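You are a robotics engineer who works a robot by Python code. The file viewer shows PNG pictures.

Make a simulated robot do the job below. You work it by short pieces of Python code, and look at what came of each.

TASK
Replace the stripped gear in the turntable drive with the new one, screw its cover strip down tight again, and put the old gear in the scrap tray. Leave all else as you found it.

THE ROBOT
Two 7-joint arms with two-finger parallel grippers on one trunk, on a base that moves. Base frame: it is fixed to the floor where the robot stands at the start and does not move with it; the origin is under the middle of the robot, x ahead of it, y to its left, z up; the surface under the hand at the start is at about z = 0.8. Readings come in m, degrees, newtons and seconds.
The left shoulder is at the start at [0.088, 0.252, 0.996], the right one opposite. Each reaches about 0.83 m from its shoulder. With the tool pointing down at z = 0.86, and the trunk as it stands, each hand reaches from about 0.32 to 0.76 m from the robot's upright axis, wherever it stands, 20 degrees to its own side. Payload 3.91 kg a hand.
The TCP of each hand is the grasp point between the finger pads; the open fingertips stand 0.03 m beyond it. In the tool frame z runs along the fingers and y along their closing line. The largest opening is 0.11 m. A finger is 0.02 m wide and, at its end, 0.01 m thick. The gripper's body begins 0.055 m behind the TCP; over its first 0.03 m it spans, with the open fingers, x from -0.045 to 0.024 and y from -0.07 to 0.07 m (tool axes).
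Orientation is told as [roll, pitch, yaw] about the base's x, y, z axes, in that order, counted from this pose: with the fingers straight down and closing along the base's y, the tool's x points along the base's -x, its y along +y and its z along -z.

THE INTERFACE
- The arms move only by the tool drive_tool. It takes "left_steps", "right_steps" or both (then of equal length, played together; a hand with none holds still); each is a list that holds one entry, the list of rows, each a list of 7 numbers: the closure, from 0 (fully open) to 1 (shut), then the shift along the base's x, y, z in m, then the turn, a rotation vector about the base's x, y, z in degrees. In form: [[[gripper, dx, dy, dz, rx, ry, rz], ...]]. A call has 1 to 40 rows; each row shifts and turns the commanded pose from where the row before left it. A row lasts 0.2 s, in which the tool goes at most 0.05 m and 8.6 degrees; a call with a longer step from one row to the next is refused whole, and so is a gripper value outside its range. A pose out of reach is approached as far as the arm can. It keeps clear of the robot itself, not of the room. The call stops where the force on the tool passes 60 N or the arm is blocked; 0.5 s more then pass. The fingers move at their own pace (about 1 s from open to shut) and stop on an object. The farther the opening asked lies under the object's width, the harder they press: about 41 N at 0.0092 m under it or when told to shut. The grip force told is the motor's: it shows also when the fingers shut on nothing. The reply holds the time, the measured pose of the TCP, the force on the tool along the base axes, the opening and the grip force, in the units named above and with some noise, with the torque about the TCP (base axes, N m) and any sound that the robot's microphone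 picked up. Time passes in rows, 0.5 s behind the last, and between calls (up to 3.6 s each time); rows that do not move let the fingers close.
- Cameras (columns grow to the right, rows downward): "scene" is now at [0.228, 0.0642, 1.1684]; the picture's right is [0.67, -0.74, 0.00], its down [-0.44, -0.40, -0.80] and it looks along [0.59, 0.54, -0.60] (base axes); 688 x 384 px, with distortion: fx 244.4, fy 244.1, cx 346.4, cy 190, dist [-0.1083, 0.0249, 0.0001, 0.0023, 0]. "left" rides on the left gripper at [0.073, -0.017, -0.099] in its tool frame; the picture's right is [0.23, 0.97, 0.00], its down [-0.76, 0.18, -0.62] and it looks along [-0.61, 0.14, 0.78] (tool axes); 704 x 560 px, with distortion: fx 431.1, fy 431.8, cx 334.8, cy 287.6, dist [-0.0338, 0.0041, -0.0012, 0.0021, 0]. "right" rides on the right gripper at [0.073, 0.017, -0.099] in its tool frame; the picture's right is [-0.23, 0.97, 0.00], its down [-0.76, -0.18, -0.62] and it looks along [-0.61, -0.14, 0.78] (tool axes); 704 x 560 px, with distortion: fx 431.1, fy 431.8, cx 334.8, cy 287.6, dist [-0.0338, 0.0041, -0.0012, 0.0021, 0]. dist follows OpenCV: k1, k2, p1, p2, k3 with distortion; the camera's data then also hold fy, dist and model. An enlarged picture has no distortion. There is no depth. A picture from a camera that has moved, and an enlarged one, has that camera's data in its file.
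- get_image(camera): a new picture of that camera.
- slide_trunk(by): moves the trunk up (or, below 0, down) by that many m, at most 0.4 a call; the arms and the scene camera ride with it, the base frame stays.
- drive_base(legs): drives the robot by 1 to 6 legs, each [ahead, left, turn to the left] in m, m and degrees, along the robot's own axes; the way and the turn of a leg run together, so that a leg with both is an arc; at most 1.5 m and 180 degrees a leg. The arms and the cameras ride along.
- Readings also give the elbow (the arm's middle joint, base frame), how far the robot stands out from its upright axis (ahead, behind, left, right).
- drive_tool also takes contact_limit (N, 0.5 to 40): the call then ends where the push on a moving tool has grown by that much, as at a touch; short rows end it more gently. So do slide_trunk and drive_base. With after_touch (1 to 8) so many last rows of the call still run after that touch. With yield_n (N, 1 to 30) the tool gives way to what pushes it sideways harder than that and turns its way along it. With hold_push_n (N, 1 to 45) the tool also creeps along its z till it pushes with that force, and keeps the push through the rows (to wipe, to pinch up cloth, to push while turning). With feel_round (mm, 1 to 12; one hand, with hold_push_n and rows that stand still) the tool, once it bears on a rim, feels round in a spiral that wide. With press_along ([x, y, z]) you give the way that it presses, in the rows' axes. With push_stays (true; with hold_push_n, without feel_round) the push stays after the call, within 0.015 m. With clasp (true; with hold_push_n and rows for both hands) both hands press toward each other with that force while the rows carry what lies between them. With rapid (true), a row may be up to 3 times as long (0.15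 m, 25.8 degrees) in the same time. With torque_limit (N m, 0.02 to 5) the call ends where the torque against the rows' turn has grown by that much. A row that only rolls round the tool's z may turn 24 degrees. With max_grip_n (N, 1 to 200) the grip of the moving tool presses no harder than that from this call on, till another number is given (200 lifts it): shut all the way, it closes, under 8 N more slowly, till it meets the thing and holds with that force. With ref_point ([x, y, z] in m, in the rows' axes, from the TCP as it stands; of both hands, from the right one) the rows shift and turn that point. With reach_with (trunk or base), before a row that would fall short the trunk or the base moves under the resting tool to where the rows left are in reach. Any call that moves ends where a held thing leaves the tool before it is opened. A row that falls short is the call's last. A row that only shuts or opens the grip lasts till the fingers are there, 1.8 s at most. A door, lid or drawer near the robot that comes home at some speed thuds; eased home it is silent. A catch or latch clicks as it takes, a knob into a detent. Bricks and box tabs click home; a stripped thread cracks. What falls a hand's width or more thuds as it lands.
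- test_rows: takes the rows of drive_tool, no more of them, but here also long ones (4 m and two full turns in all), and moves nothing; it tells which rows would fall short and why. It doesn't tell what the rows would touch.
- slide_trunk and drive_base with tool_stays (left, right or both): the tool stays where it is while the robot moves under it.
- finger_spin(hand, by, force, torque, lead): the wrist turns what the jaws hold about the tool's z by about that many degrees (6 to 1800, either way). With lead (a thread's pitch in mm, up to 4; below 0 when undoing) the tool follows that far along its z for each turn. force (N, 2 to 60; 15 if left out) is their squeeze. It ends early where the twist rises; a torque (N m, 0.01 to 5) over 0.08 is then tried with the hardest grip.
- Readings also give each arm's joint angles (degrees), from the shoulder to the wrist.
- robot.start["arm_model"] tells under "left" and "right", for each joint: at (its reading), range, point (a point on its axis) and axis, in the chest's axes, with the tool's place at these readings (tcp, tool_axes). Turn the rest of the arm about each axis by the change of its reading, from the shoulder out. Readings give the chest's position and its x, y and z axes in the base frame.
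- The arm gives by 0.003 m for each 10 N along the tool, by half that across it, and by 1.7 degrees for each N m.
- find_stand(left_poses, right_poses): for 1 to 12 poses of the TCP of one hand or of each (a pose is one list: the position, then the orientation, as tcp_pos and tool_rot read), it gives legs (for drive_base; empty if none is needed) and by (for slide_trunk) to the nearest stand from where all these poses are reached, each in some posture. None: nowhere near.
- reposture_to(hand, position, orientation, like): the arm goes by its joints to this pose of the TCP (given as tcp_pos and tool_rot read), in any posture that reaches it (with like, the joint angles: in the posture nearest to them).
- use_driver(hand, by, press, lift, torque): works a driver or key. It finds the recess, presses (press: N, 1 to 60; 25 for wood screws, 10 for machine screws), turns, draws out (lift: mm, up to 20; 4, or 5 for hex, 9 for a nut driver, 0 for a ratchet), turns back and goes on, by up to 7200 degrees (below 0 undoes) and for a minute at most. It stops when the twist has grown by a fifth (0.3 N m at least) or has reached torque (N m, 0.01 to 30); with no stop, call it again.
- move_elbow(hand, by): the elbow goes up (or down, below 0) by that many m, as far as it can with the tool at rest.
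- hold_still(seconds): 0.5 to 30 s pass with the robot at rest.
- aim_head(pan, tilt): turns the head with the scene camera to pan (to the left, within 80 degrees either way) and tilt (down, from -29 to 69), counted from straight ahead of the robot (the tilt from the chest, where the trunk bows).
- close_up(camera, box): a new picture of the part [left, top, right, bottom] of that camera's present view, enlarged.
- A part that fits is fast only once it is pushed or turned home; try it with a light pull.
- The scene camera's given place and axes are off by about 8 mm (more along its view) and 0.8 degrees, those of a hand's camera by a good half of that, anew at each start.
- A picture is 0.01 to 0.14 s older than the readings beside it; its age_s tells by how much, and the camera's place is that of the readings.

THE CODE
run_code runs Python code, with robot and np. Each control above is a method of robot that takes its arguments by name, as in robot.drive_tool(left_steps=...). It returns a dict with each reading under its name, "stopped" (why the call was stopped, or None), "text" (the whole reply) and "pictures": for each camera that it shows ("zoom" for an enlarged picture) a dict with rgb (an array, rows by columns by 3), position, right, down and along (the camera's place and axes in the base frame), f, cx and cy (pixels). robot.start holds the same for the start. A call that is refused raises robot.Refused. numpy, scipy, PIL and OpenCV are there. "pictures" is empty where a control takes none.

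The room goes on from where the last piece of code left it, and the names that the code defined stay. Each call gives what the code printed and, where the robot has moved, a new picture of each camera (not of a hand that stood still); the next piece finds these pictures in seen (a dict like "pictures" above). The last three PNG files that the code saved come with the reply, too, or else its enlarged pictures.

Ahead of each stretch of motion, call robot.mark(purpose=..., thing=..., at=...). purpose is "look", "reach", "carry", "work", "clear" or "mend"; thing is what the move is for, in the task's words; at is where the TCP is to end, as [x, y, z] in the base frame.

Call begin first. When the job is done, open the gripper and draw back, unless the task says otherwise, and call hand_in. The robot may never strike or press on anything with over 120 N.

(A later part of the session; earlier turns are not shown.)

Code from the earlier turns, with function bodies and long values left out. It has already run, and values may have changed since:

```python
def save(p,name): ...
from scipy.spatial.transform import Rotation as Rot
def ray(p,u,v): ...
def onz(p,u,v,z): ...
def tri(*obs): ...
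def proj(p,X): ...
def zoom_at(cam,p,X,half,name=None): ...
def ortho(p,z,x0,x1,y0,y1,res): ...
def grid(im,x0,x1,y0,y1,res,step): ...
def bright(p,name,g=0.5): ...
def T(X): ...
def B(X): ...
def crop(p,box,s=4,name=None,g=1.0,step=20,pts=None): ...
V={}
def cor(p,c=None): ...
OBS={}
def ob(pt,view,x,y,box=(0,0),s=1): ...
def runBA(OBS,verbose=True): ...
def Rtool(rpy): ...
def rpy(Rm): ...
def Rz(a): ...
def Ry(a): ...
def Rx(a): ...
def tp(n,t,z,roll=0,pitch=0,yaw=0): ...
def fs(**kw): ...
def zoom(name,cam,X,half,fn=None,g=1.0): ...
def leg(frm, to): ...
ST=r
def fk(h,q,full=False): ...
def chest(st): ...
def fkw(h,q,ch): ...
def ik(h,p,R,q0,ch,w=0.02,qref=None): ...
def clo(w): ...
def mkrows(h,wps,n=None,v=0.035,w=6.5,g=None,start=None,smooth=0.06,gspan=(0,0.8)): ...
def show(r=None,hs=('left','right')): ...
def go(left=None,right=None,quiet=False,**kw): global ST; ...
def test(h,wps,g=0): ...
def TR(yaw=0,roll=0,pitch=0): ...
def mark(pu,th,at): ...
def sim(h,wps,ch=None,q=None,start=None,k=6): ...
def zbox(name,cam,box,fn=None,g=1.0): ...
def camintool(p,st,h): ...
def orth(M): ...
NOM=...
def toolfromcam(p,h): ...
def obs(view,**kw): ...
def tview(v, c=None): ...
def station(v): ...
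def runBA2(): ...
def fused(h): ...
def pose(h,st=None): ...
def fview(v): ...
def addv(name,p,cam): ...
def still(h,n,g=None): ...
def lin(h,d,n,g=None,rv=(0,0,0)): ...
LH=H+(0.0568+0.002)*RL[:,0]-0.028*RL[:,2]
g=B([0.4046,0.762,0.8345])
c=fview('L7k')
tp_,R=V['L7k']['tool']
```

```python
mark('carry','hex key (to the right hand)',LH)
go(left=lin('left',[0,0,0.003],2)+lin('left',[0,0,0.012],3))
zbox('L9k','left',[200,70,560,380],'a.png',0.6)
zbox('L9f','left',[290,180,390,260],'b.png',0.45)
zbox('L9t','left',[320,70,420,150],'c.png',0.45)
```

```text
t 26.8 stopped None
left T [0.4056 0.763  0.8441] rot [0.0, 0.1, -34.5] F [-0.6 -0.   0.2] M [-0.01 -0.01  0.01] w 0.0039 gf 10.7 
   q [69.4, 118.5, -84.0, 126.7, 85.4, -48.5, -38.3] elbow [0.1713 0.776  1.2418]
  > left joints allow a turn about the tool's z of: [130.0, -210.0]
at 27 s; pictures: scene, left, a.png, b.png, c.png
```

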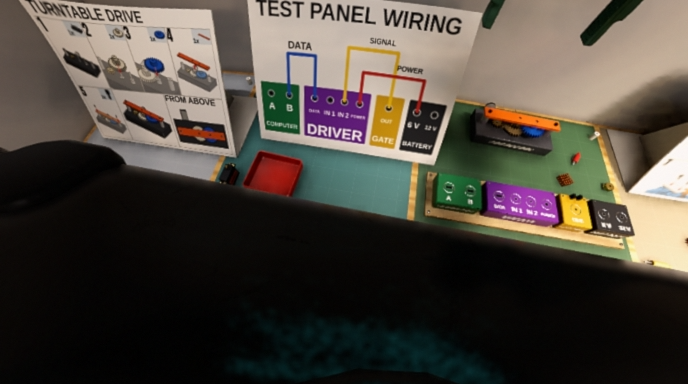

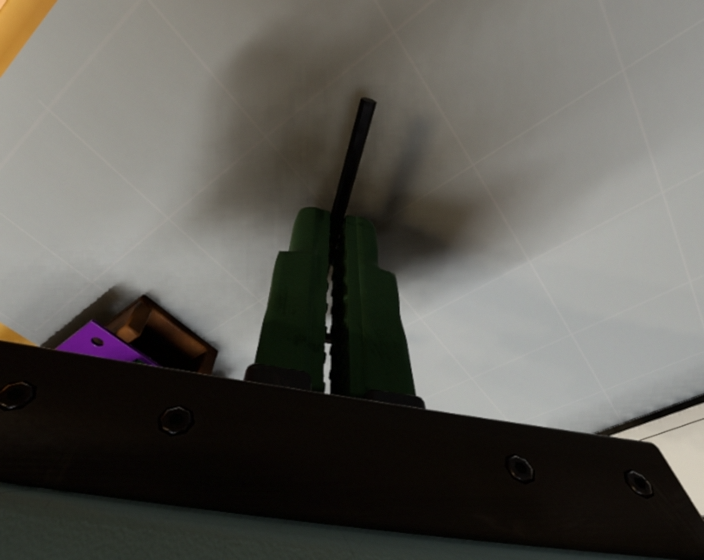

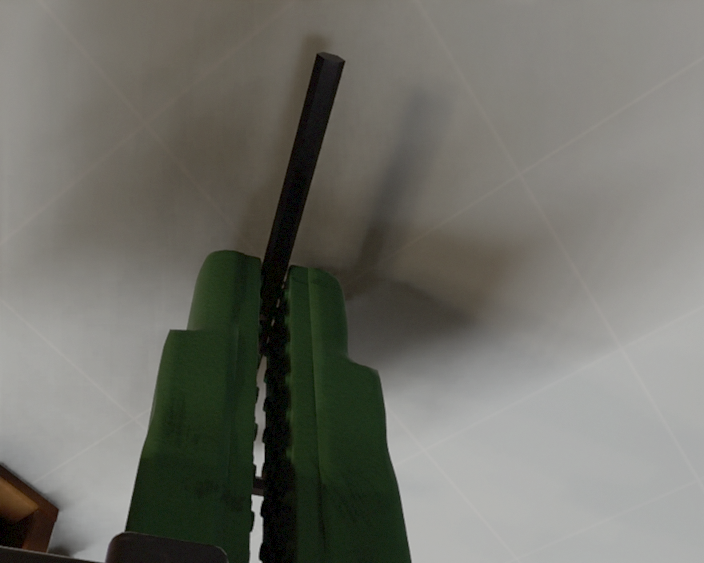

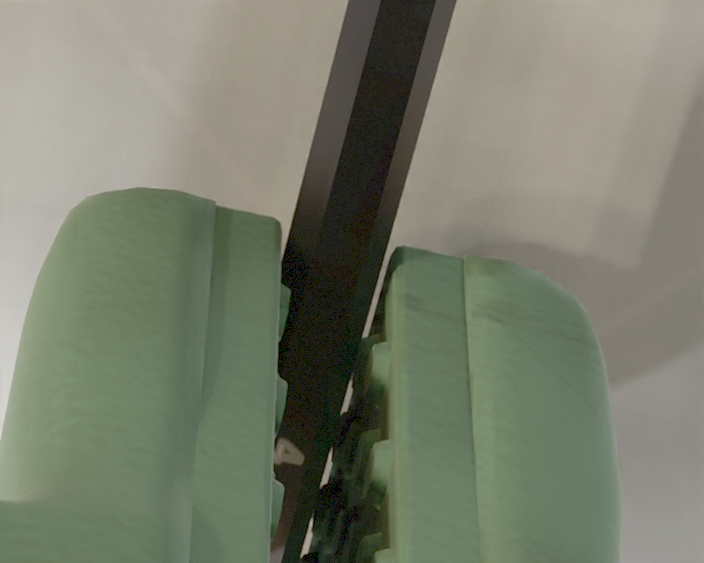

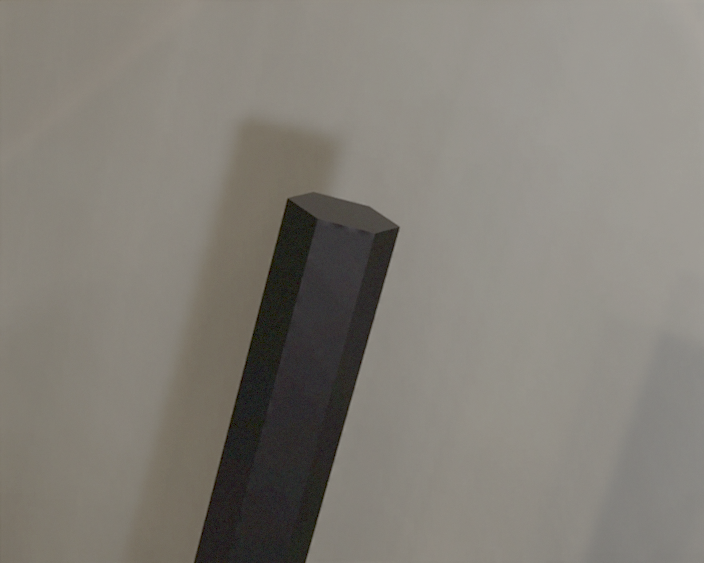

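```python
c=tview('L9t'); o,d=ray(c,343,213); tipL=o+d*(0.028-o[2])/d[2]; print('tip in left tool',tipL)
al=48
RL=TR(-90,-al); RR=TR(0,90-al); H=B([0.585,0.20,1.08])
dB=0.0915-tipL[0]
LH=H+(dB+0.004)*RL[:,0]-0.028*RL[:,2]
wl=[(B([0.41,0.755,0.92]),None),(B([0.46,0.68,1.0]),TR(-55,-5)),(B([0.56,0.45,1.065]),TR(-75,-28)),(LH,RL)]
wr=[(H-0.07*RR[:,2],RR)]
rl=mkrows('left',wl,n=30,smooth=0.06); rr=still('right',10)+mkrows('right',wr,n=20,g=clo(0.036))
t=robot.test_rows(left_steps=[rl],right_steps=[rr])['text']; print(t)
if 'every row' in t:
    mark('carry','hex key (to the right hand)',LH)
    r=go(left=rl,right=rr)
    if not r['stopped']:
        zoom('R10k','right',H+0.02*RR[:,2],130,'a.png',0.6)
        zoom('S10k','scene',H+0.03*RR[:,2],100,'b.png',0.6)
        zbox('L10t','left',[320,70,420,150],'c.png',0.45)
```

```text
tip in left tool [ 0.0467 -0.      0.028 ]
every row is in reach
t 33.2 stopped None
left T [0.5844 0.2534 1.0623] rot [-0.5, -48.3, -74.4] F [ 0.2  0.7 -0.1] M [0. 0. 0.] w 0.0039 gf 10.5 
   q [84.8, 33.6, -44.1, 128.2, 89.9, -78.4, -6.3] elbow [0.5204 0.6359 1.007 ]
right T [0.5863 0.1548 1.1321] rot [41.8, 0.0, 14.9] F [ 0.2 -0.5 -0.3] M [0.01 0.01 0.02] w 0.0362 gf 0.0 
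   q [116.2, 45.0, -63.9, 124.2, -69.2, 69.7, -97.9] elbow [ 0.5168 -0.2534  1.1528]
  > left joints allow a turn about the tool's z of: [160.0, -180.0]
  > right joints allow a turn about the tool's z of: [300.0, -80.0]
at 33 s; pictures: scene, right, left, a.png, b.png, c.png
```

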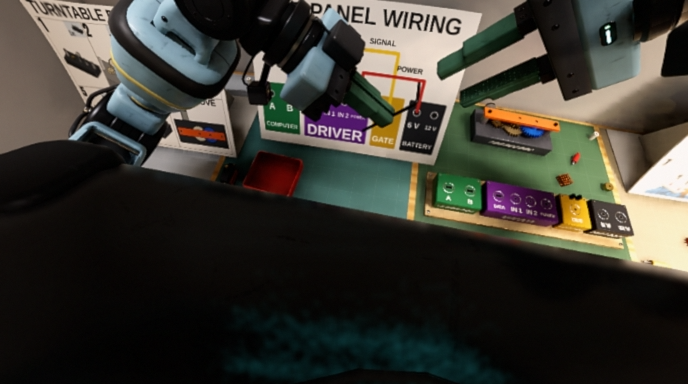

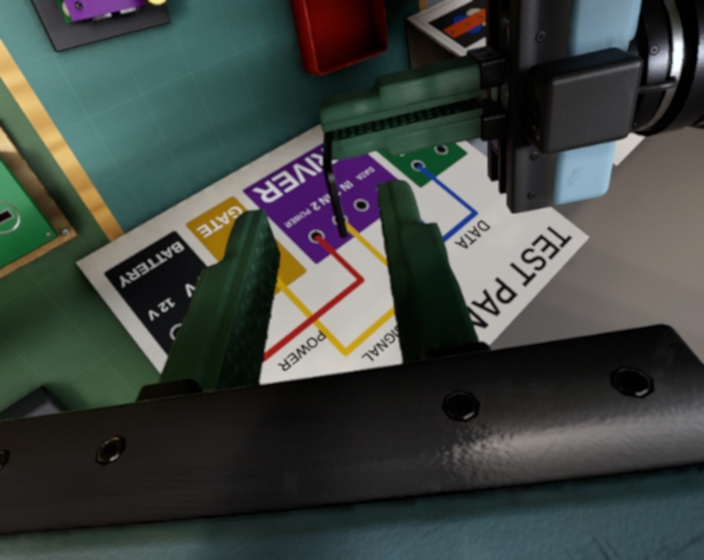

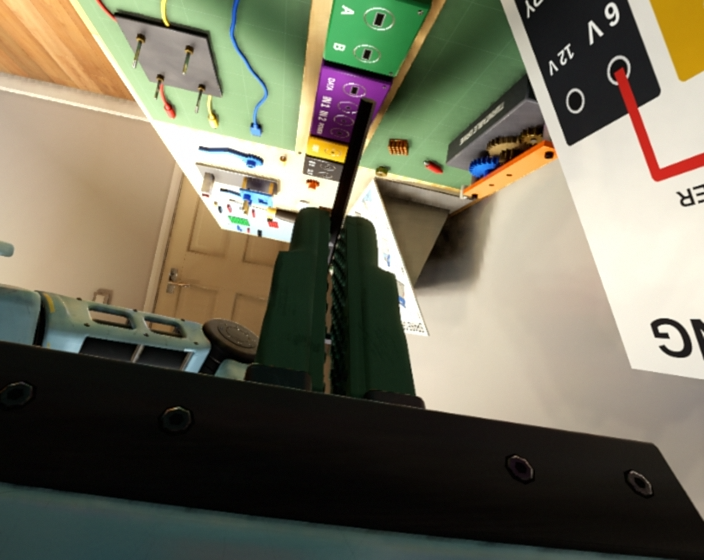

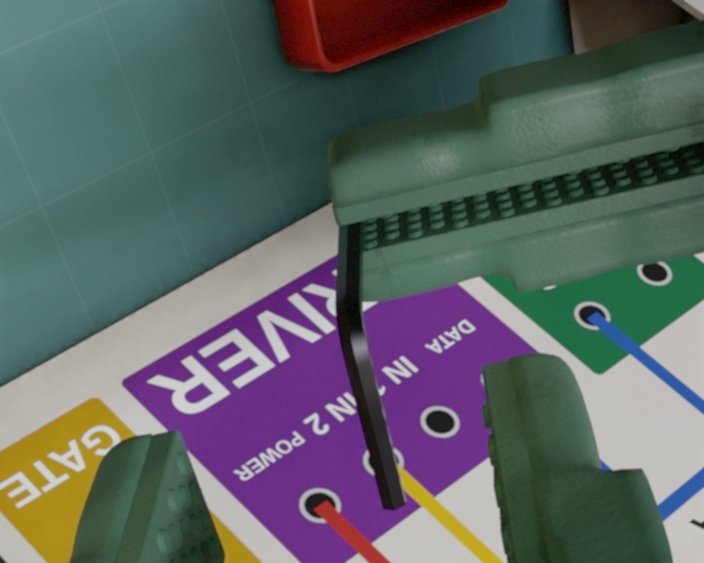

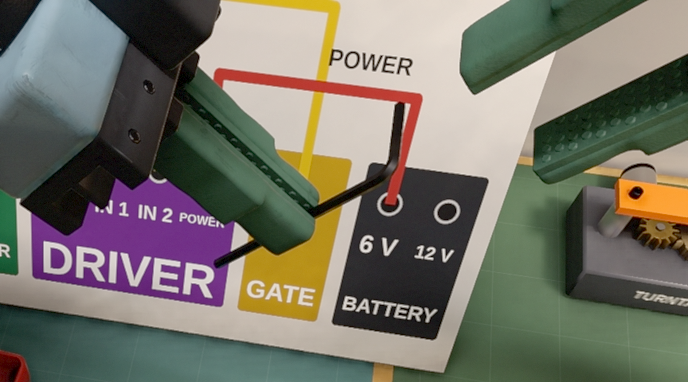

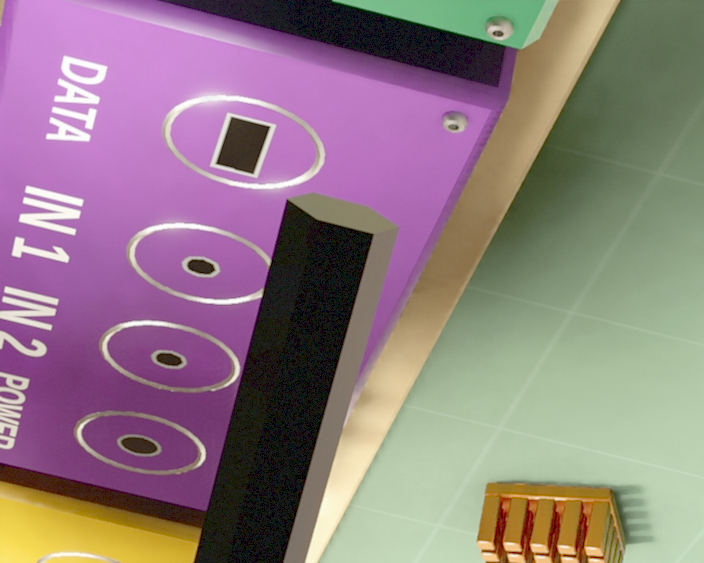

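```python
for n,c in (('S10','scene'),('L10','left'),('R10','right')): addv(n,robot.get_image(camera=c)['pictures'][c],c)
obs('L10',uA=(381,19),uB=(367,54),s12=(575,101),s6=(618,69),signTR=(632,369))
obs('L10t',data=(244,146),power=(138,445))
obs('R10',sB=(418,165),sA=(441,148),sgBR=(77,263))
obs('R10k',spow=(320,504),sB=(591,315),sA=(654,272)); OBS['sB'].pop('R10'); OBS['sA'].pop('R10')
obs('S10k',s6=(390,204),s12=(447,211),scL=(639,190))
OBS.pop('dFL')
obs('L7k',g5=(542,165),g2=(642,340))
obs('L3k',g2=(422,291))
P=runBA2()
print({k:T(P[k]) for k in ('scL','scR','h1','h2','signTR','ghole','g5','g1','g2')})
pL,RLm=pose('left'); pR,RRm=pose('right')
keyL=np.array([[0.0467,0,0.028],[-0.01,0,0.028],[-0.038,0,0.028],[-0.0448,0,0.028],[-0.0448,0.033,0.028]])
keyW=pL+keyL@RLm.T
print('key in right tool',(keyW-pR)@RRm, np.degrees(Rot.from_matrix(RRm.T@RLm@RL.T@RR).as_rotvec()))
zbox('R10b','right',[270,115,410,245])
crop(V['R10b'],[0,0,704,560],1,'a.png',0.6,0,proj(fview('R10b'),keyW))
crop(V['S10k'],[180,70,480,300],3,'b.png',0.6,0,proj(cor('S10k'),keyW))
```

```text
L1d [('scL', array([-1.4,  2. ]))]
L3k [('g2', array([-2.5, -1. ]))]
L7k [('g2', array([ 2.1, -0.2]))]
S4 [('uA', array([ 0.2, -3. ])), ('uB', array([-0.4, -2.2]))]
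fing L3f 1 -1 [ 0.01 -0.01]
fing L3f 1 1 [-0.11 -0.08]
fing L3f -1 1 [-0.02 -0.61]
fing L0 1 -1 [0.08 0.13]
fing L0 -1 -1 [-0.03  0.03]
fing L0 1 1 [0.37 0.07]
fing L0 -1 1 [-0.05  0.16]
fing R2f1 1 -1 [-0.04 -0.03]
fing R2f1 -1 -1 [ 0.03 -0.03]
fing R2f2 1 1 [ 0.05 -0.05]
fing R2f2 -1 1 [-0.04  0.09]
scene [ -6.221    1.1496 -13.7455] [-0.3235 -0.7775  0.4445] sd [1.05 1.28 0.9 ] [0.12 0.1  0.07]
left [ 2.2357 -2.3275 -0.5129] [ 0.8289 -0.4052 -0.2764] sd [0.35 0.41 0.59] [0.11 0.12 0.06]
right [ 2.9734 -1.2663  1.5683] [-0.7123  0.0465 -0.1579] sd [0.41 0.49 0.55] [0.15 0.14 0.07]
finger [-0.0003 -0.      0.0008]
L0 [0.1 0.5 0.6] [-0.01 -0.    0.02]
L1 [-0.7 -0.5  0.5] [ 0.01 -0.01 -0.02]
L10 [-0.6  0.6 -0.7] [-0.   -0.02 -0.  ]
L2 [-0.3 -0.2 -0.1] [ 0.   -0.01  0.  ]
L3 [-0.5  0.4 22.2] [ 0.   -0.02  0.01]
L4 [-0.1 20.3 -0.2] [-0.01 -0.    0.  ]
L7 [-15.   -4.3  -2. ] [ 0.    0.02 -0.02]
R0 [-0.3  0.4  0.9] [-0.01 -0.01 -0.  ]
R1 [ 0.1  0.2 -0. ] [-0.  0. -0.]
R10 [ 0.6 -0.3 -0.3] [0.   0.01 0.01]
R2 [ 0.  -0.   0.1] [-0.    0.   -0.02]
S0 [-0.  -0.1 -0.1] [0.   0.   0.01]
S1 [ 0.1 -0.  -0.4] [-0.    0.    0.01]
S10 [-0.3  0.   0.2] [-0.   -0.01 -0.  ]
S2 [ 0.   0.3 -0.1] [-0.    0.01 -0.01]
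S3 [-0.1  0.1  0.4] [-0.01  0.01 -0.02]
S4 [ 0.1 -0.3 -0.1] [ 0.01 -0.02  0.02]
{'scL': array([0.8055, 0.0008, 0.8747]), 'scR': array([ 0.8055, -0.1553,  0.874 ]), 'h1': array([ 0.8052, -0.0712,  0.8701]), 'h2': array([ 0.8051, -0.1111,  0.8699]), 'signTR': array([0.826 , 0.1067, 1.0661]), 'ghole': array([0.4521, 0.0362, 0.827 ]), 'g5': array([0.3687, 0.804 , 0.8614]), 'g1': array([0.3988, 0.7742, 0.8631]), 'g2': array([0.4017, 0.8051, 0.8535])}
key in right tool [[ 0.0013 -0.0009  0.1644]
 [ 0.0008 -0.0007  0.1077]
 [ 0.0006 -0.0007  0.0797]
 [ 0.0005 -0.0006  0.0729]
 [-0.0325 -0.0007  0.0732]] [0.1715 0.49   0.0437]
at 33 s; pictures: a.png, b.png
```

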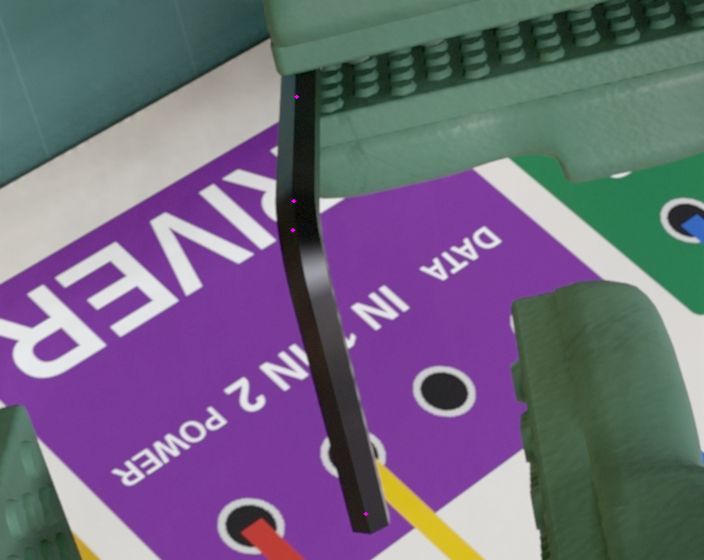

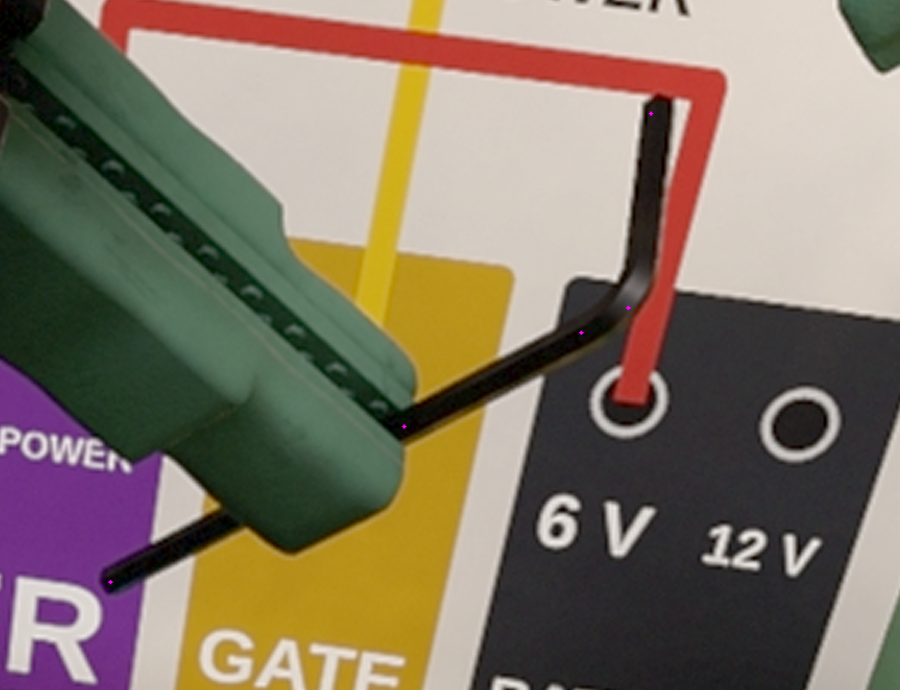

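```python
OBS['g5'].pop('L7k'); OBS['g2'].pop('L7k')
print(T(onz(fview('L7k'),542,165,0.8)),T(onz(fview('L7k'),642,340,0.8)))
obs('L7k',g2=(542,165),g3=(642,340)); obs('L3k',g3=(364,489))
import io,contextlib
with contextlib.redirect_stdout(io.StringIO()) as f: P=runBA2()
print('\n'.join(l for l in f.getvalue().split('\n') if l[:3] in ('sce','lef','rig','L3 ','L4 ','L7 ','L3k','L7k')))
Rg=RLm@RL.T@RR
pg=keyW[3]+RRm@np.array([-0.0004,0.0003,-0.0004])-0.0035*Rg[:,2]
mark('reach','hex key (take it from behind)',pg)
go(right=mkrows('right',[(pg,Rg)],v=0.018,g=clo(0.016)))
zbox('R11b','right',[240,110,460,400],'a.png',0.6)
zoom('S11k','scene',H+0.03*RR[:,2],60,'b.png',0.6)
pR,RRm=pose('right'); print((keyW-pR)@RRm)
```

```text
[0.4163 0.8147 0.8   ] [0.4647 0.8157 0.8   ]
scene [ -6.2687   1.1831 -13.8604] [-0.3056 -0.7528  0.4481] sd [1.05 1.28 0.9 ] [0.12 0.1  0.07]
left [ 2.4095 -2.4499 -0.663 ] [ 0.78   -0.4627 -0.2819] sd [0.35 0.41 0.59] [0.11 0.12 0.06]
right [ 3.0467 -1.3357  1.4687] [-0.7402  0.0221 -0.1586] sd [0.41 0.49 0.55] [0.15 0.14 0.07]
L3 [-0.9  1.2  1.6] [-0.01 -0.02  0.01]
L4 [-0.2 -0.2 -0.2] [ 0. -0. -0.]
L7 [-0.5 -1.3 -1.6] [ 0.    0.01 -0.01]
t 34.9 stopped None
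right T [0.5868 0.2001 1.0785] rot [41.8, 0.5, 15.4] F [ 0.5 -0.5  0.2] M [-0.01  0.    0.02] w 0.0163 gf 0.1 
   q [111.8, 38.5, -69.6, 124.7, -79.7, 64.7, -93.8] elbow [ 0.5417 -0.2168  1.1278]
  > right joints allow a turn about the tool's z of: [320.0, -80.0]
[[ 0.0009  0.0002  0.0949]
 [ 0.0011  0.0003  0.0382]
 [ 0.0012  0.0003  0.0102]
 [ 0.0012  0.0003  0.0034]
 [-0.0318  0.0003  0.0033]]
at 35 s; pictures: scene, right, a.png, b.png
```

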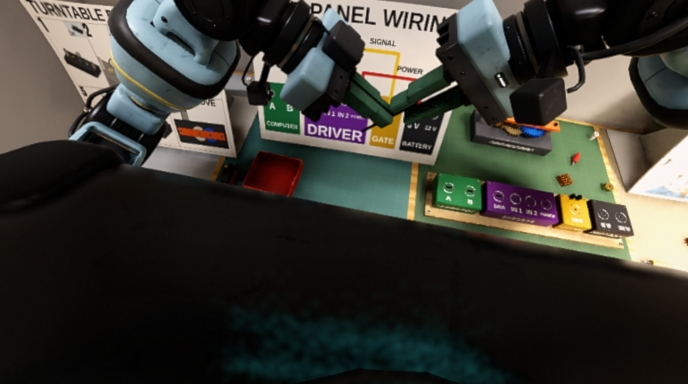

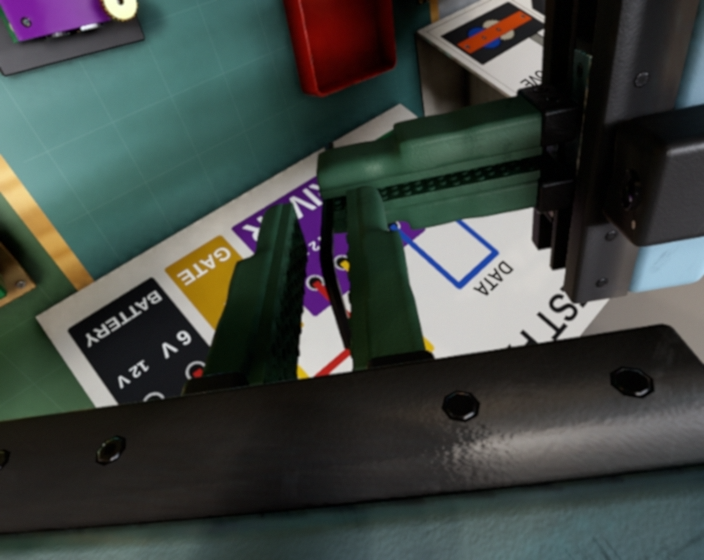

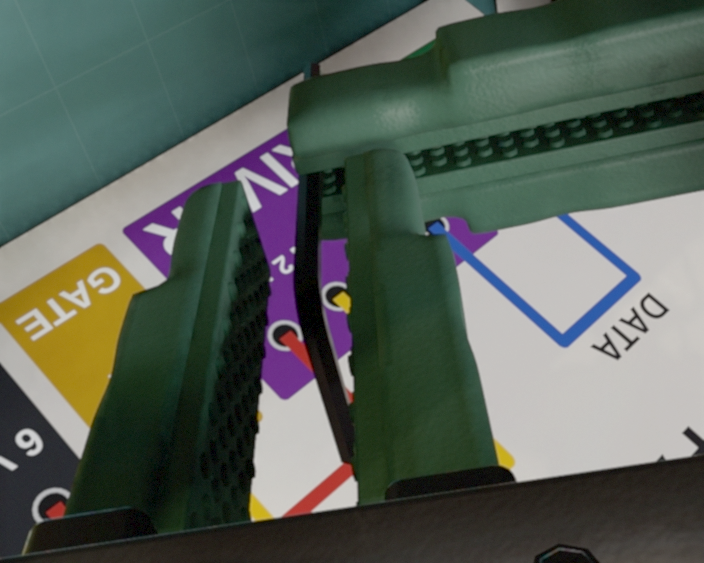

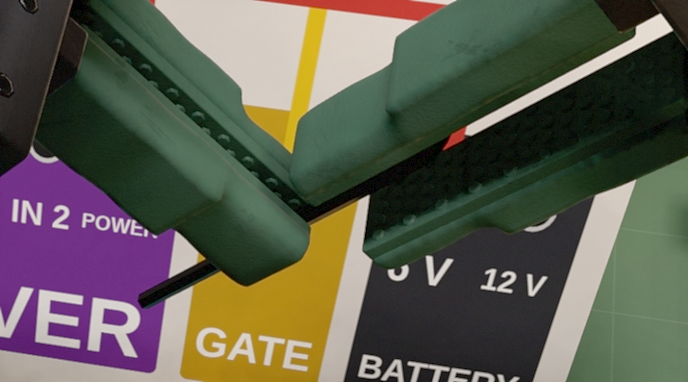

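```python
HAND={'left':pose('left'),'right':pose('right')}
go(right=still('right',4,1.0),max_grip_n=200)
show(hs=['left'])
zbox('L12t','left',[320,70,420,150],'a.png',0.45)
zoom('S12k','scene',H+0.03*RR[:,2],60,'b.png',0.6)
zbox('R12t','right',[285,115,385,195],'c.png',0.6)
```

```text
t 36.0 stopped None
right T [0.5868 0.2003 1.0785] rot [41.9, 0.4, 15.3] F [-0.2  0.6  0.4] M [0.09 0.01 0.01] w 0.0036 gf 40.8 
   q [111.8, 38.5, -69.6, 124.7, -79.7, 64.6, -93.8] elbow [ 0.5417 -0.2168  1.1278]
  > left_mean force: [-0.01, -0.29, -0.51]
  > right_mean force: [0.05, 0.5, 0.42]
  > right joints allow a turn about the tool's z of: [320.0, -80.0]
t 36.0 stopped None
left T [0.5843 0.2537 1.0621] rot [-0.5, -48.3, -74.4] F [ 0.6 -0.6 -1. ] M [-0.02 -0.   -0.02] w 0.0039 gf 10.5 
   q [84.8, 33.7, -44.0, 128.2, 90.0, -78.4, -6.3] elbow [0.5207 0.6385 1.0059]
  > left_mean force: [-0.01, -0.29, -0.51]
  > right_mean force: [0.05, 0.5, 0.42]
  > right joints allow a turn about the tool's z of: [320.0, -80.0]
at 36 s; pictures: scene, right, a.png, b.png, c.png
```

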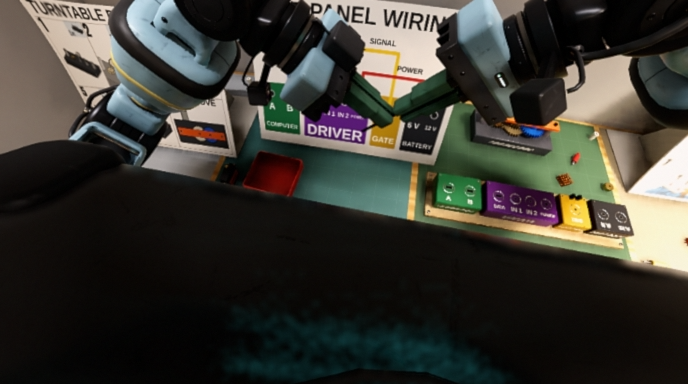

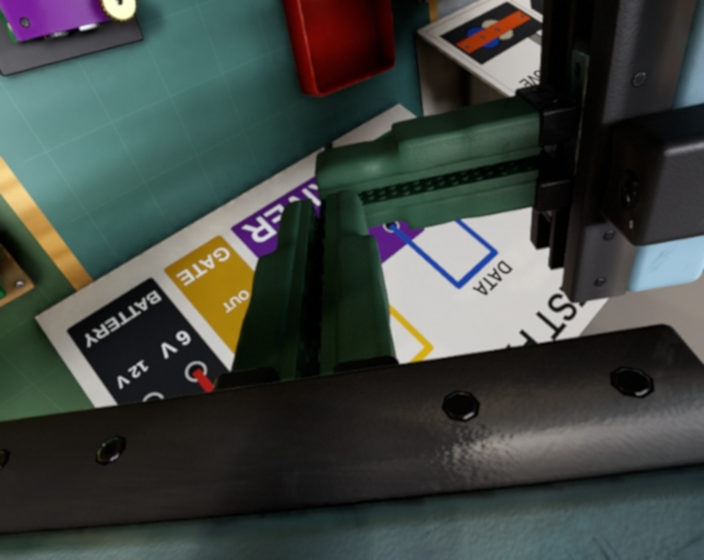

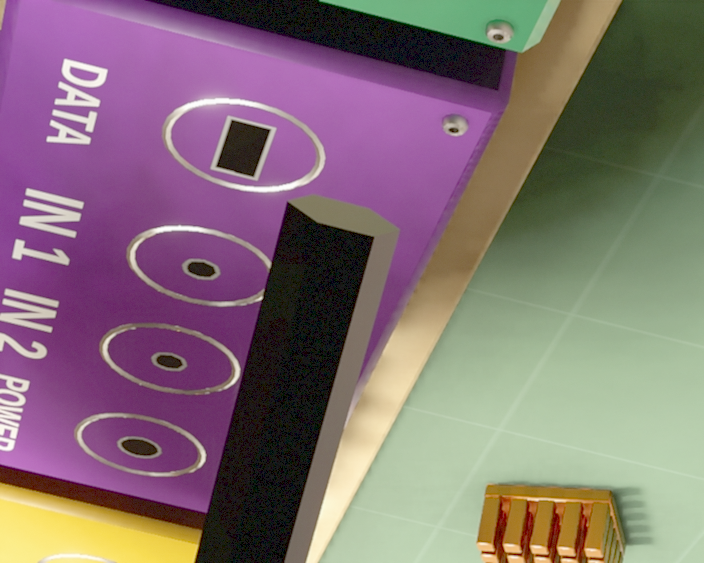

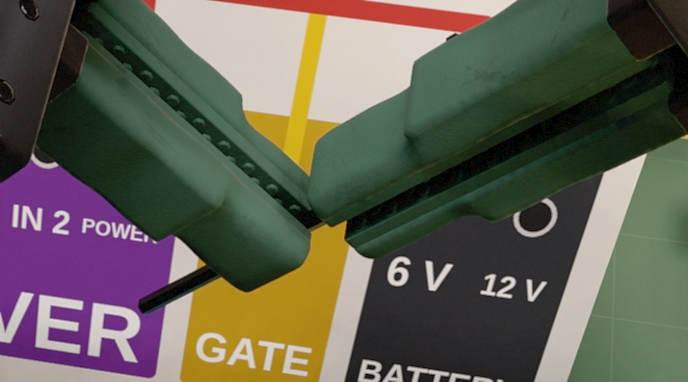

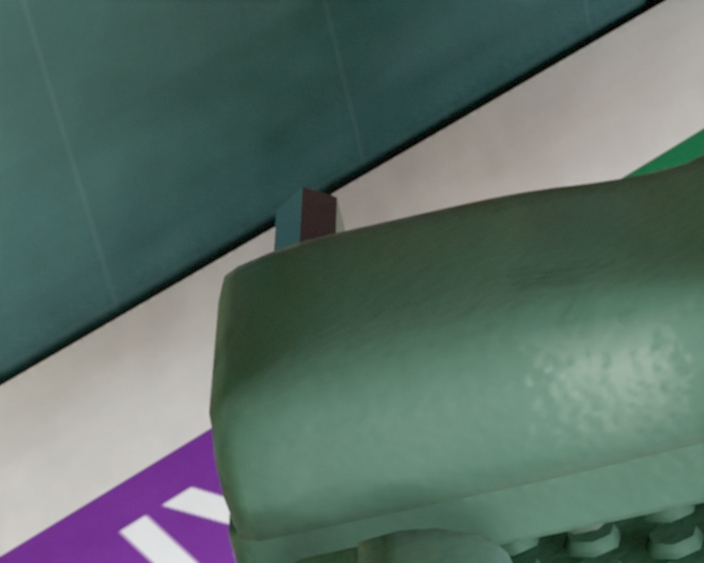

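```python
pR,RRm=pose('right'); pL,RLm=pose('left')
o,d=ray(tview('R12t'),302,186)
for z in (0.094,0.095,0.096): print(o+d*(z-o[2])/d[2]-[0.0023,0,0])
X,e=tri((fview('L12t'),343,216),(cor('S12k'),141,306)); print((X-pR)@RRm,(X-pL)@RLm,e)
for n,c in (('S12','scene'),('R12','right')): addv(n,robot.get_image(camera=c)['pictures'][c],c)
def cambox(h,hw=0.015,hh=0.015,d0=0.0,d1=-0.032):
    p,Rc=NOM[h]; return np.array([p+Rc@[sx*hw,sy*hh,dz] for sx in (-1,1) for sy in (-1,1) for dz in (d0,d1)])
print(cambox('right'),np.linalg.norm(cambox('right')[:,:2],axis=1))
zbox('S12c','scene',[420,0,620,140]); crop(V['S12c'],[0,0,688,382],1.5,'a.png',0.55,0,proj(cor('S12c'),pR+cambox('right')@RRm.T))
zbox('S12d','scene',[220,10,400,130]); crop(V['S12d'],[0,0,688,382],1.5,'b.png',0.55,0,proj(cor('S12d'),pL+cambox('left')@RLm.T))
```

```text
[0.0013 0.0005 0.094 ]
[0.0009 0.0004 0.095 ]
[0.0006 0.0003 0.096 ]
[0.0012 0.0004 0.0952] [ 0.0468 -0.0002  0.0277] [0.0003, 0.0003]
[[ 0.0878  0.0051 -0.0897]
 [ 0.1073  0.0096 -0.1147]
 [ 0.065  -0.0003 -0.1083]
 [ 0.0844  0.0043 -0.1334]
 [ 0.081   0.0343 -0.0897]
 [ 0.1004  0.0388 -0.1147]
 [ 0.0582  0.0289 -0.1083]
 [ 0.0776  0.0335 -0.1334]] [0.088  0.1077 0.065  0.0845 0.088  0.1077 0.065  0.0845]
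at 36 s; pictures: a.png, b.png
```

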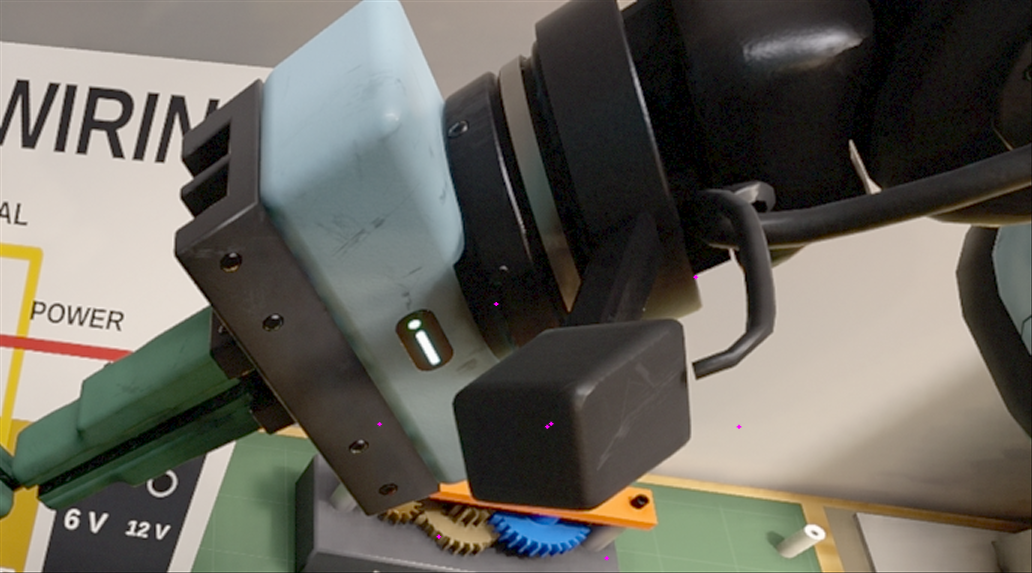

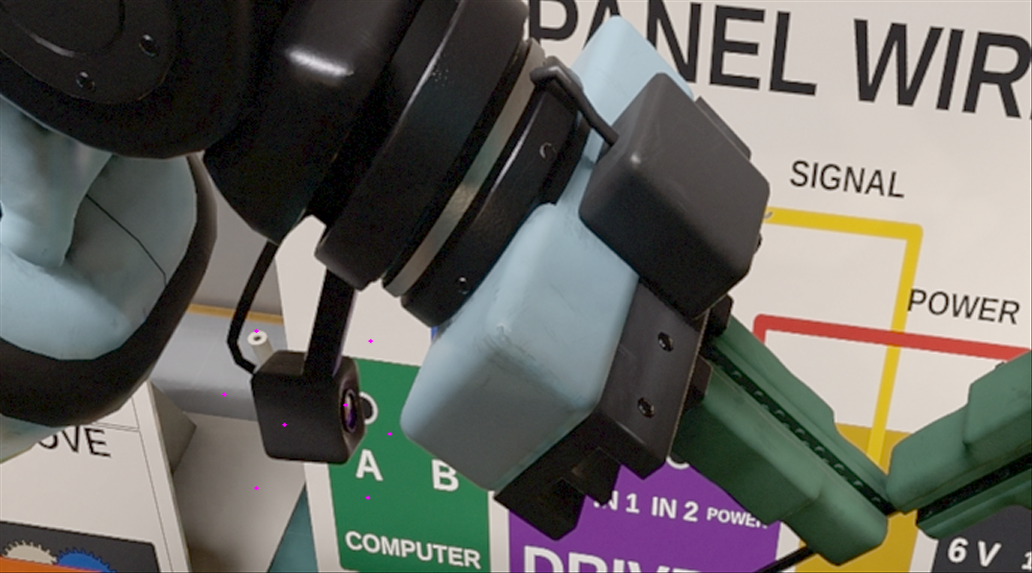

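```python
TIP=np.array([0.001,0.0004,0.095])
crop(V['S3'],[80,40,170,110],8,'a.png',0.6,10)
crop(V['S4'],[200,50,290,120],8,'b.png',0.6,10)
def tcp_for_tip(X,R): return np.array(X)-R@TIP
SCR=B([0.8055,-0.1553,0.875]); SCL=B([0.8055,0.0008,0.875])
for yaw in (0,-60,-120):
    Rk=TR(yaw)
    wr=[(B([0.63,0.08,1.09]),TR(yaw/4,25)),(tcp_for_tip(SCR+[0,0,0.06],Rk),Rk),(tcp_for_tip(SCR+[0,0,0.01],Rk),Rk),(tcp_for_tip(SCL+[0,0,0.01],Rk),Rk)]
    test('right',wr); sim('right',wr)
wl=[(pL-0.04*RLm[:,2],None),(B([0.60,0.45,1.10]),TR(-35))]
test('left',wl); sim('left',wl)
```

```text
right every row is in reach
   right [0.63 0.08 1.09] [ 118.   48.  -69.  117.  -71.   85. -108.] 0.0 elbow [ 0.5063 -0.2632  1.1579]
   right [ 0.8065 -0.1557  1.03  ] [ 120.   45.  -82.   69.  -91.  101. -156.] 0.0 elbow [ 0.5182 -0.2495  1.162 ]
   right [ 0.8065 -0.1557  0.98  ] [ 115.   46.  -83.   71.  -93.   96. -156.] 0.0 elbow [ 0.5154 -0.2538  1.1406]
   right [0.8065 0.0004 0.98  ] [ 115.   32.  -83.   75.  -92.   96. -137.] 0.0 elbow [ 0.5618 -0.1853  1.1398]
right every row is in reach
   right [0.63 0.08 1.09] [119.  48. -71. 117. -70.  84. -94.] 0.0 elbow [ 0.5051 -0.2641  1.1617]
   right [ 0.8057 -0.1564  1.03  ] [122.  46. -85.  69. -90. 100. -96.] 0.0 elbow [ 0.5165 -0.2509  1.1675]
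   right [ 0.8057 -0.1564  0.98  ] [117.  47. -86.  71. -91.  95. -96.] 0.0 elbow [ 0.5142 -0.2551  1.1463]
   right [ 0.8057 -0.0003  0.98  ] [117.  32. -86.  75. -91.  94. -77.] 0.0 elbow [ 0.5609 -0.1869  1.1465]
right every row is in reach
   right [0.63 0.08 1.09] [120.  49. -72. 117. -70.  84. -79.] 0.0 elbow [ 0.5039 -0.265   1.1654]
   right [ 0.8047 -0.156   1.03  ] [123.  46. -87.  70. -88.  99. -36.] 0.0 elbow [ 0.5151 -0.2519  1.1728]
   right [ 0.8047 -0.156   0.98  ] [119.  47. -89.  71. -90.  93. -35.] 0.0 elbow [ 0.5132 -0.256   1.1518]
   right [0.8047 0.0001 0.98  ] [118.  33. -88.  76. -89.  93. -17.] 0.0 elbow [ 0.5603 -0.1877  1.1531]
left every row is in reach
   left [0.585  0.2833 1.0887] [ 87.  37. -39. 129.  97. -81.  -7.] 0.0 elbow [0.5151 0.6576 1.0245]
   left [0.6  0.45 1.1 ] [ 116.   50.  -60.  121.  106. -115.   40.] 0.0 elbow [0.4993 0.7075 1.1529]
at 36 s; pictures: scene, a.png, b.png
```

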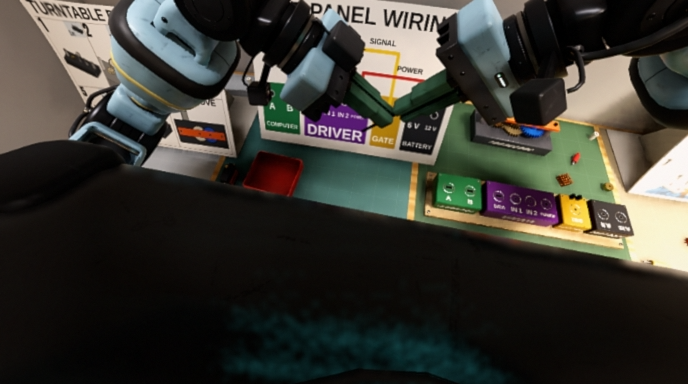

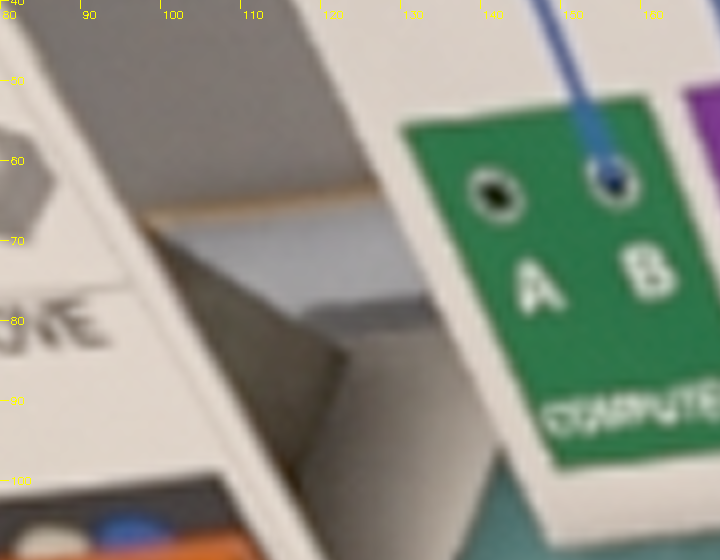

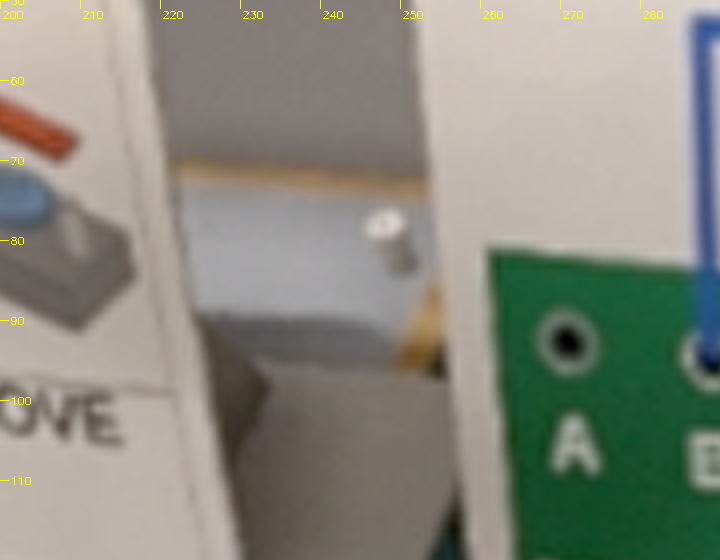

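```python
fl=T(onz(cor('S1'),388+520/3.5,838/3.5,0)); print('side wall floor',fl)
for uv in [(388+455/3.5,20/3.5),(388+395/3.5,370/3.5)]:
    o,d=ray(cor('S1'),*uv); o=T(o); d=T(d); print(o+d*(fl[1]-o[1])/d[1])
print('table back',T(onz(cor('R2d'),394,431,0.8)))
Rk=TR(-115)
wr=[(B([0.62,0.11,1.10]),TR(-20,28)),(tcp_for_tip(SCR+[0,0,0.075],Rk),Rk),(tcp_for_tip(SCR+[0,0,0.012],Rk),Rk)]
PARKL=B([0.60,0.46,1.08])
wl=[(pL-0.04*RLm[:,2],None),(PARKL,TR(-35))]
rl=still('left',2,clo(0.05))+mkrows('left',wl,n=16,g=clo(0.05))+still('left',12,clo(0.05))
rr=still('right',5)+mkrows('right',wr,n=25,smooth=0.04)
t=robot.test_rows(left_steps=[rl],right_steps=[rr])['text']; print(t)
if 'every row' in t:
    mark('carry','hex key to the right screw of the cover strip',wr[-1][0])
    r=go(left=rl,right=rr)
    if not r['stopped']:
        zoom('R13t','right',SCR+[0,0,0.005],45,'a.png',0.5)
        zoom('S13t','scene',SCR+[0,0,0.005],25,'b.png',0.5)
```

```text
side wall floor [ 0.4213 -2.2578  0.    ]
[ 0.9639 -2.2578  1.6825]
[ 0.9465 -2.2578  0.9976]
table back [ 0.9054 -0.1129  0.8   ]
every row is in reach
t 42.9 stopped None
left T [0.6007 0.458  1.0801] rot [0.3, 0.1, -20.3] F [-0.7  0.6 -0.4] M [ 0.01 -0.    0.01] w 0.0506 gf 0.2 
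   q [125.9, 54.9, -76.3, 122.4, 106.4, -105.1, 35.0] elbow [0.4742 0.7274 1.1854]
right T [ 0.8048 -0.1566  0.983 ] rot [-0.1, 0.2, -100.0] F [-0.3  0.6 -0.7] M [-0.01 -0.01  0.  ] w 0.0034 gf 41.3 
   q [119.5, 46.7, -89.4, 70.7, -88.7, 93.3, -40.8] elbow [ 0.5122 -0.2535  1.1529]
  > left joints allow a turn about the tool's z of: [210.0, -140.0]
  > right joints allow a turn about the tool's z of: [210.0, -130.0]
at 43 s; pictures: scene, right, left, a.png, b.png
```

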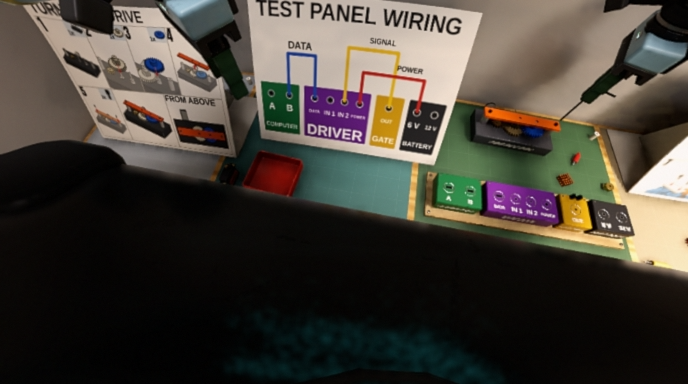

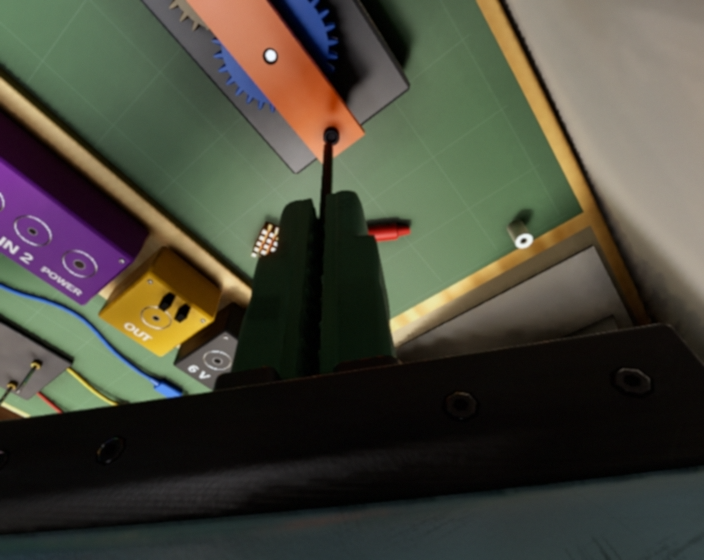

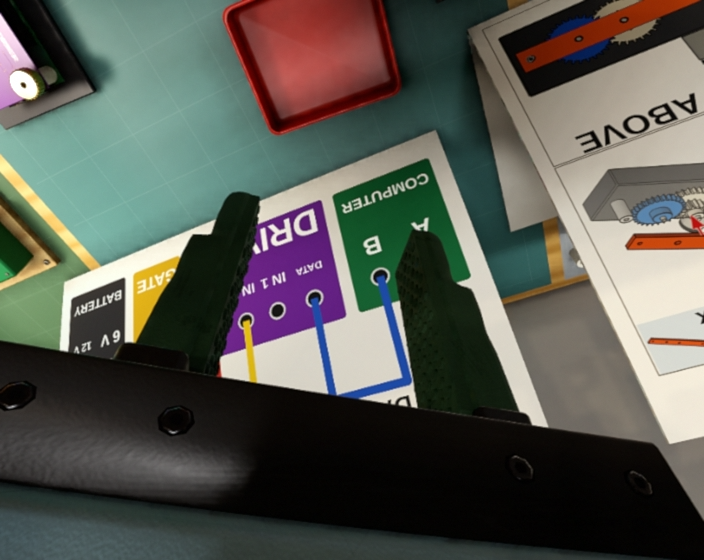

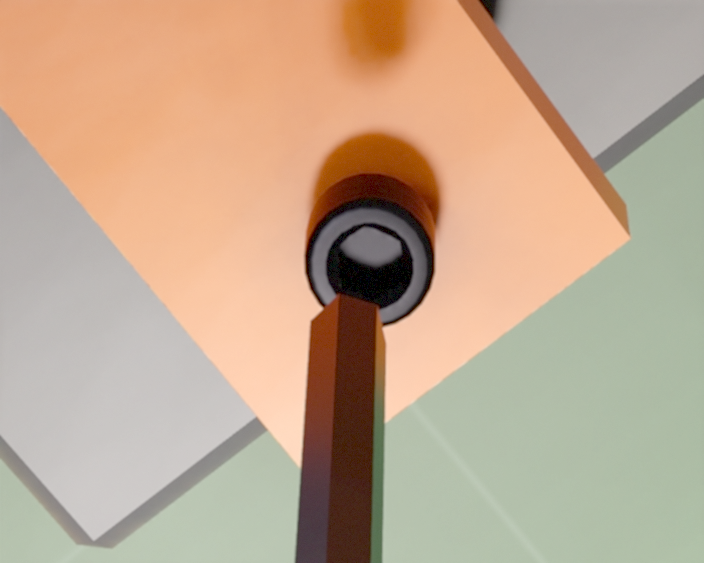

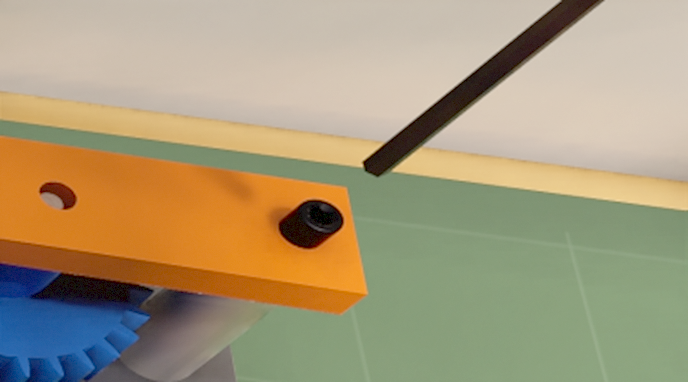

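```python
def tipcheck(v,corner):
    o,d=ray(tview(v),*corner); return o+d*(TIP[2]-o[2])/d[2]-[0.0023,0,0]
t_=tipcheck('R13t',(338,293)); print('tip',t_); uvt=proj(tview('R13t'),t_); print(uvt)
Xs,e=tri((fview('R13t'),370,262),(cor('S13t'),321,214)); print('screw',T(Xs),e)
Xt,e=tri((fview('R13t'),*uvt),(cor('S13t'),373,168)); print('tip',T(Xt),e,'diff',T(Xs-Xt))
p,R=V['R13t']['tool']; print('by right cam only',T(onz(fview('R13t'),370,262,0.875)),T(p+R@t_))
c=fview('R13t'); print('head dia',np.linalg.norm(onz(c,305,262,0.875)-onz(c,435,262,0.875)))
zoom('R13u','right',SCR+[0,0,0.002],16,'a.png',0.4)
addv('L13',robot.get_image(camera='left')['pictures']['left'],'left')
print([T(onz(fview('L13'),*uv,0.825)) for uv in ((222,12),(272,136),(401,92))])
```

```text
tip [0.001  0.0001 0.095 ]
[347.3026 330.8507]
screw [ 0.8057 -0.1564  0.8738] [0.0004, 0.0004]
tip [ 0.8052 -0.1552  0.8869] [0.0004, 0.0004] diff [ 0.0005 -0.0012 -0.013 ]
by right cam only [ 0.8058 -0.1565  0.875 ] [ 0.8054 -0.1551  0.8884]
head dia 0.008037634277120159
[array([0.5262, 0.4034, 0.825 ]), array([0.6175, 0.3962, 0.825 ]), array([0.6249, 0.5038, 0.825 ])]
at 43 s; pictures: a.png
```

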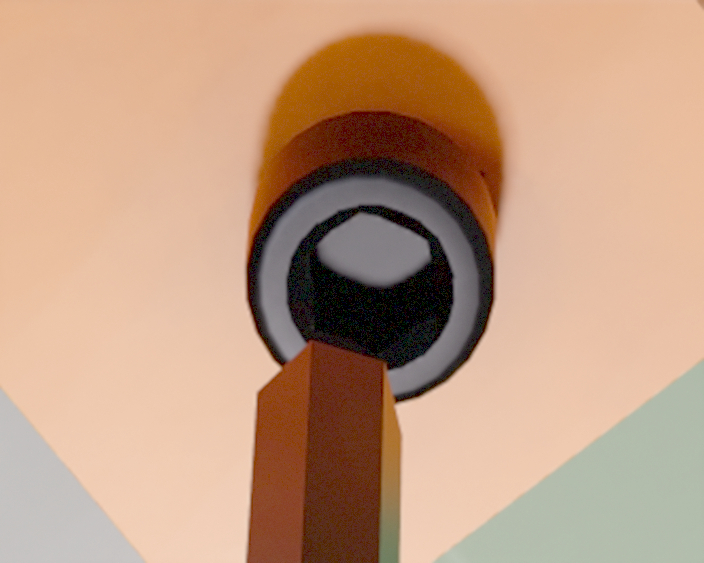

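```python
p,R=pose('right'); d=B([0.0005,-0.0012,-0.008])
mark('work','right screw of the cover strip (undo)',p+d-[0,0,0.008])
go(right=lin('right',d,2))
def driver(**kw):
    global ST
    r=robot.use_driver(hand='right',**kw); ST=r; show(r,['right']); return r
r=driver(by=-720,press=10,lift=5)
zoom('R14t','right',SCR+[0,0,0.002],30,'a.png',0.5)
zoom('S14t','scene',SCR+[0,0,0.005],25,'b.png',0.5)
```

```text
t 43.5 stopped None
right T [ 0.805  -0.1576  0.9751] rot [-0.2, 0.2, -100.0] F [ 0.   0.1 -1.4] M [-0.   -0.01  0.01] w 0.0034 gf 41.4 
   q [118.7, 46.8, -89.5, 70.6, -89.0, 92.6, -41.0] elbow [ 0.5133 -0.2559  1.1491]
  > right joints allow a turn about the tool's z of: [210.0, -130.0]
t 110.0 stopped None
right T [ 0.8048 -0.1566  0.9754] rot [0.3, -0.7, -8.5] F [0.1 0.7 0.2] M [0.01 0.04 0.02] w 0.0034 gf 41.3 
   q [112.8, 46.9, -78.3, 72.0, -95.6, 96.9, -132.0] elbow [ 0.5129 -0.257   1.1307]
  > turned: -331.0
at 110 s; pictures: scene, right, a.png, b.png
```

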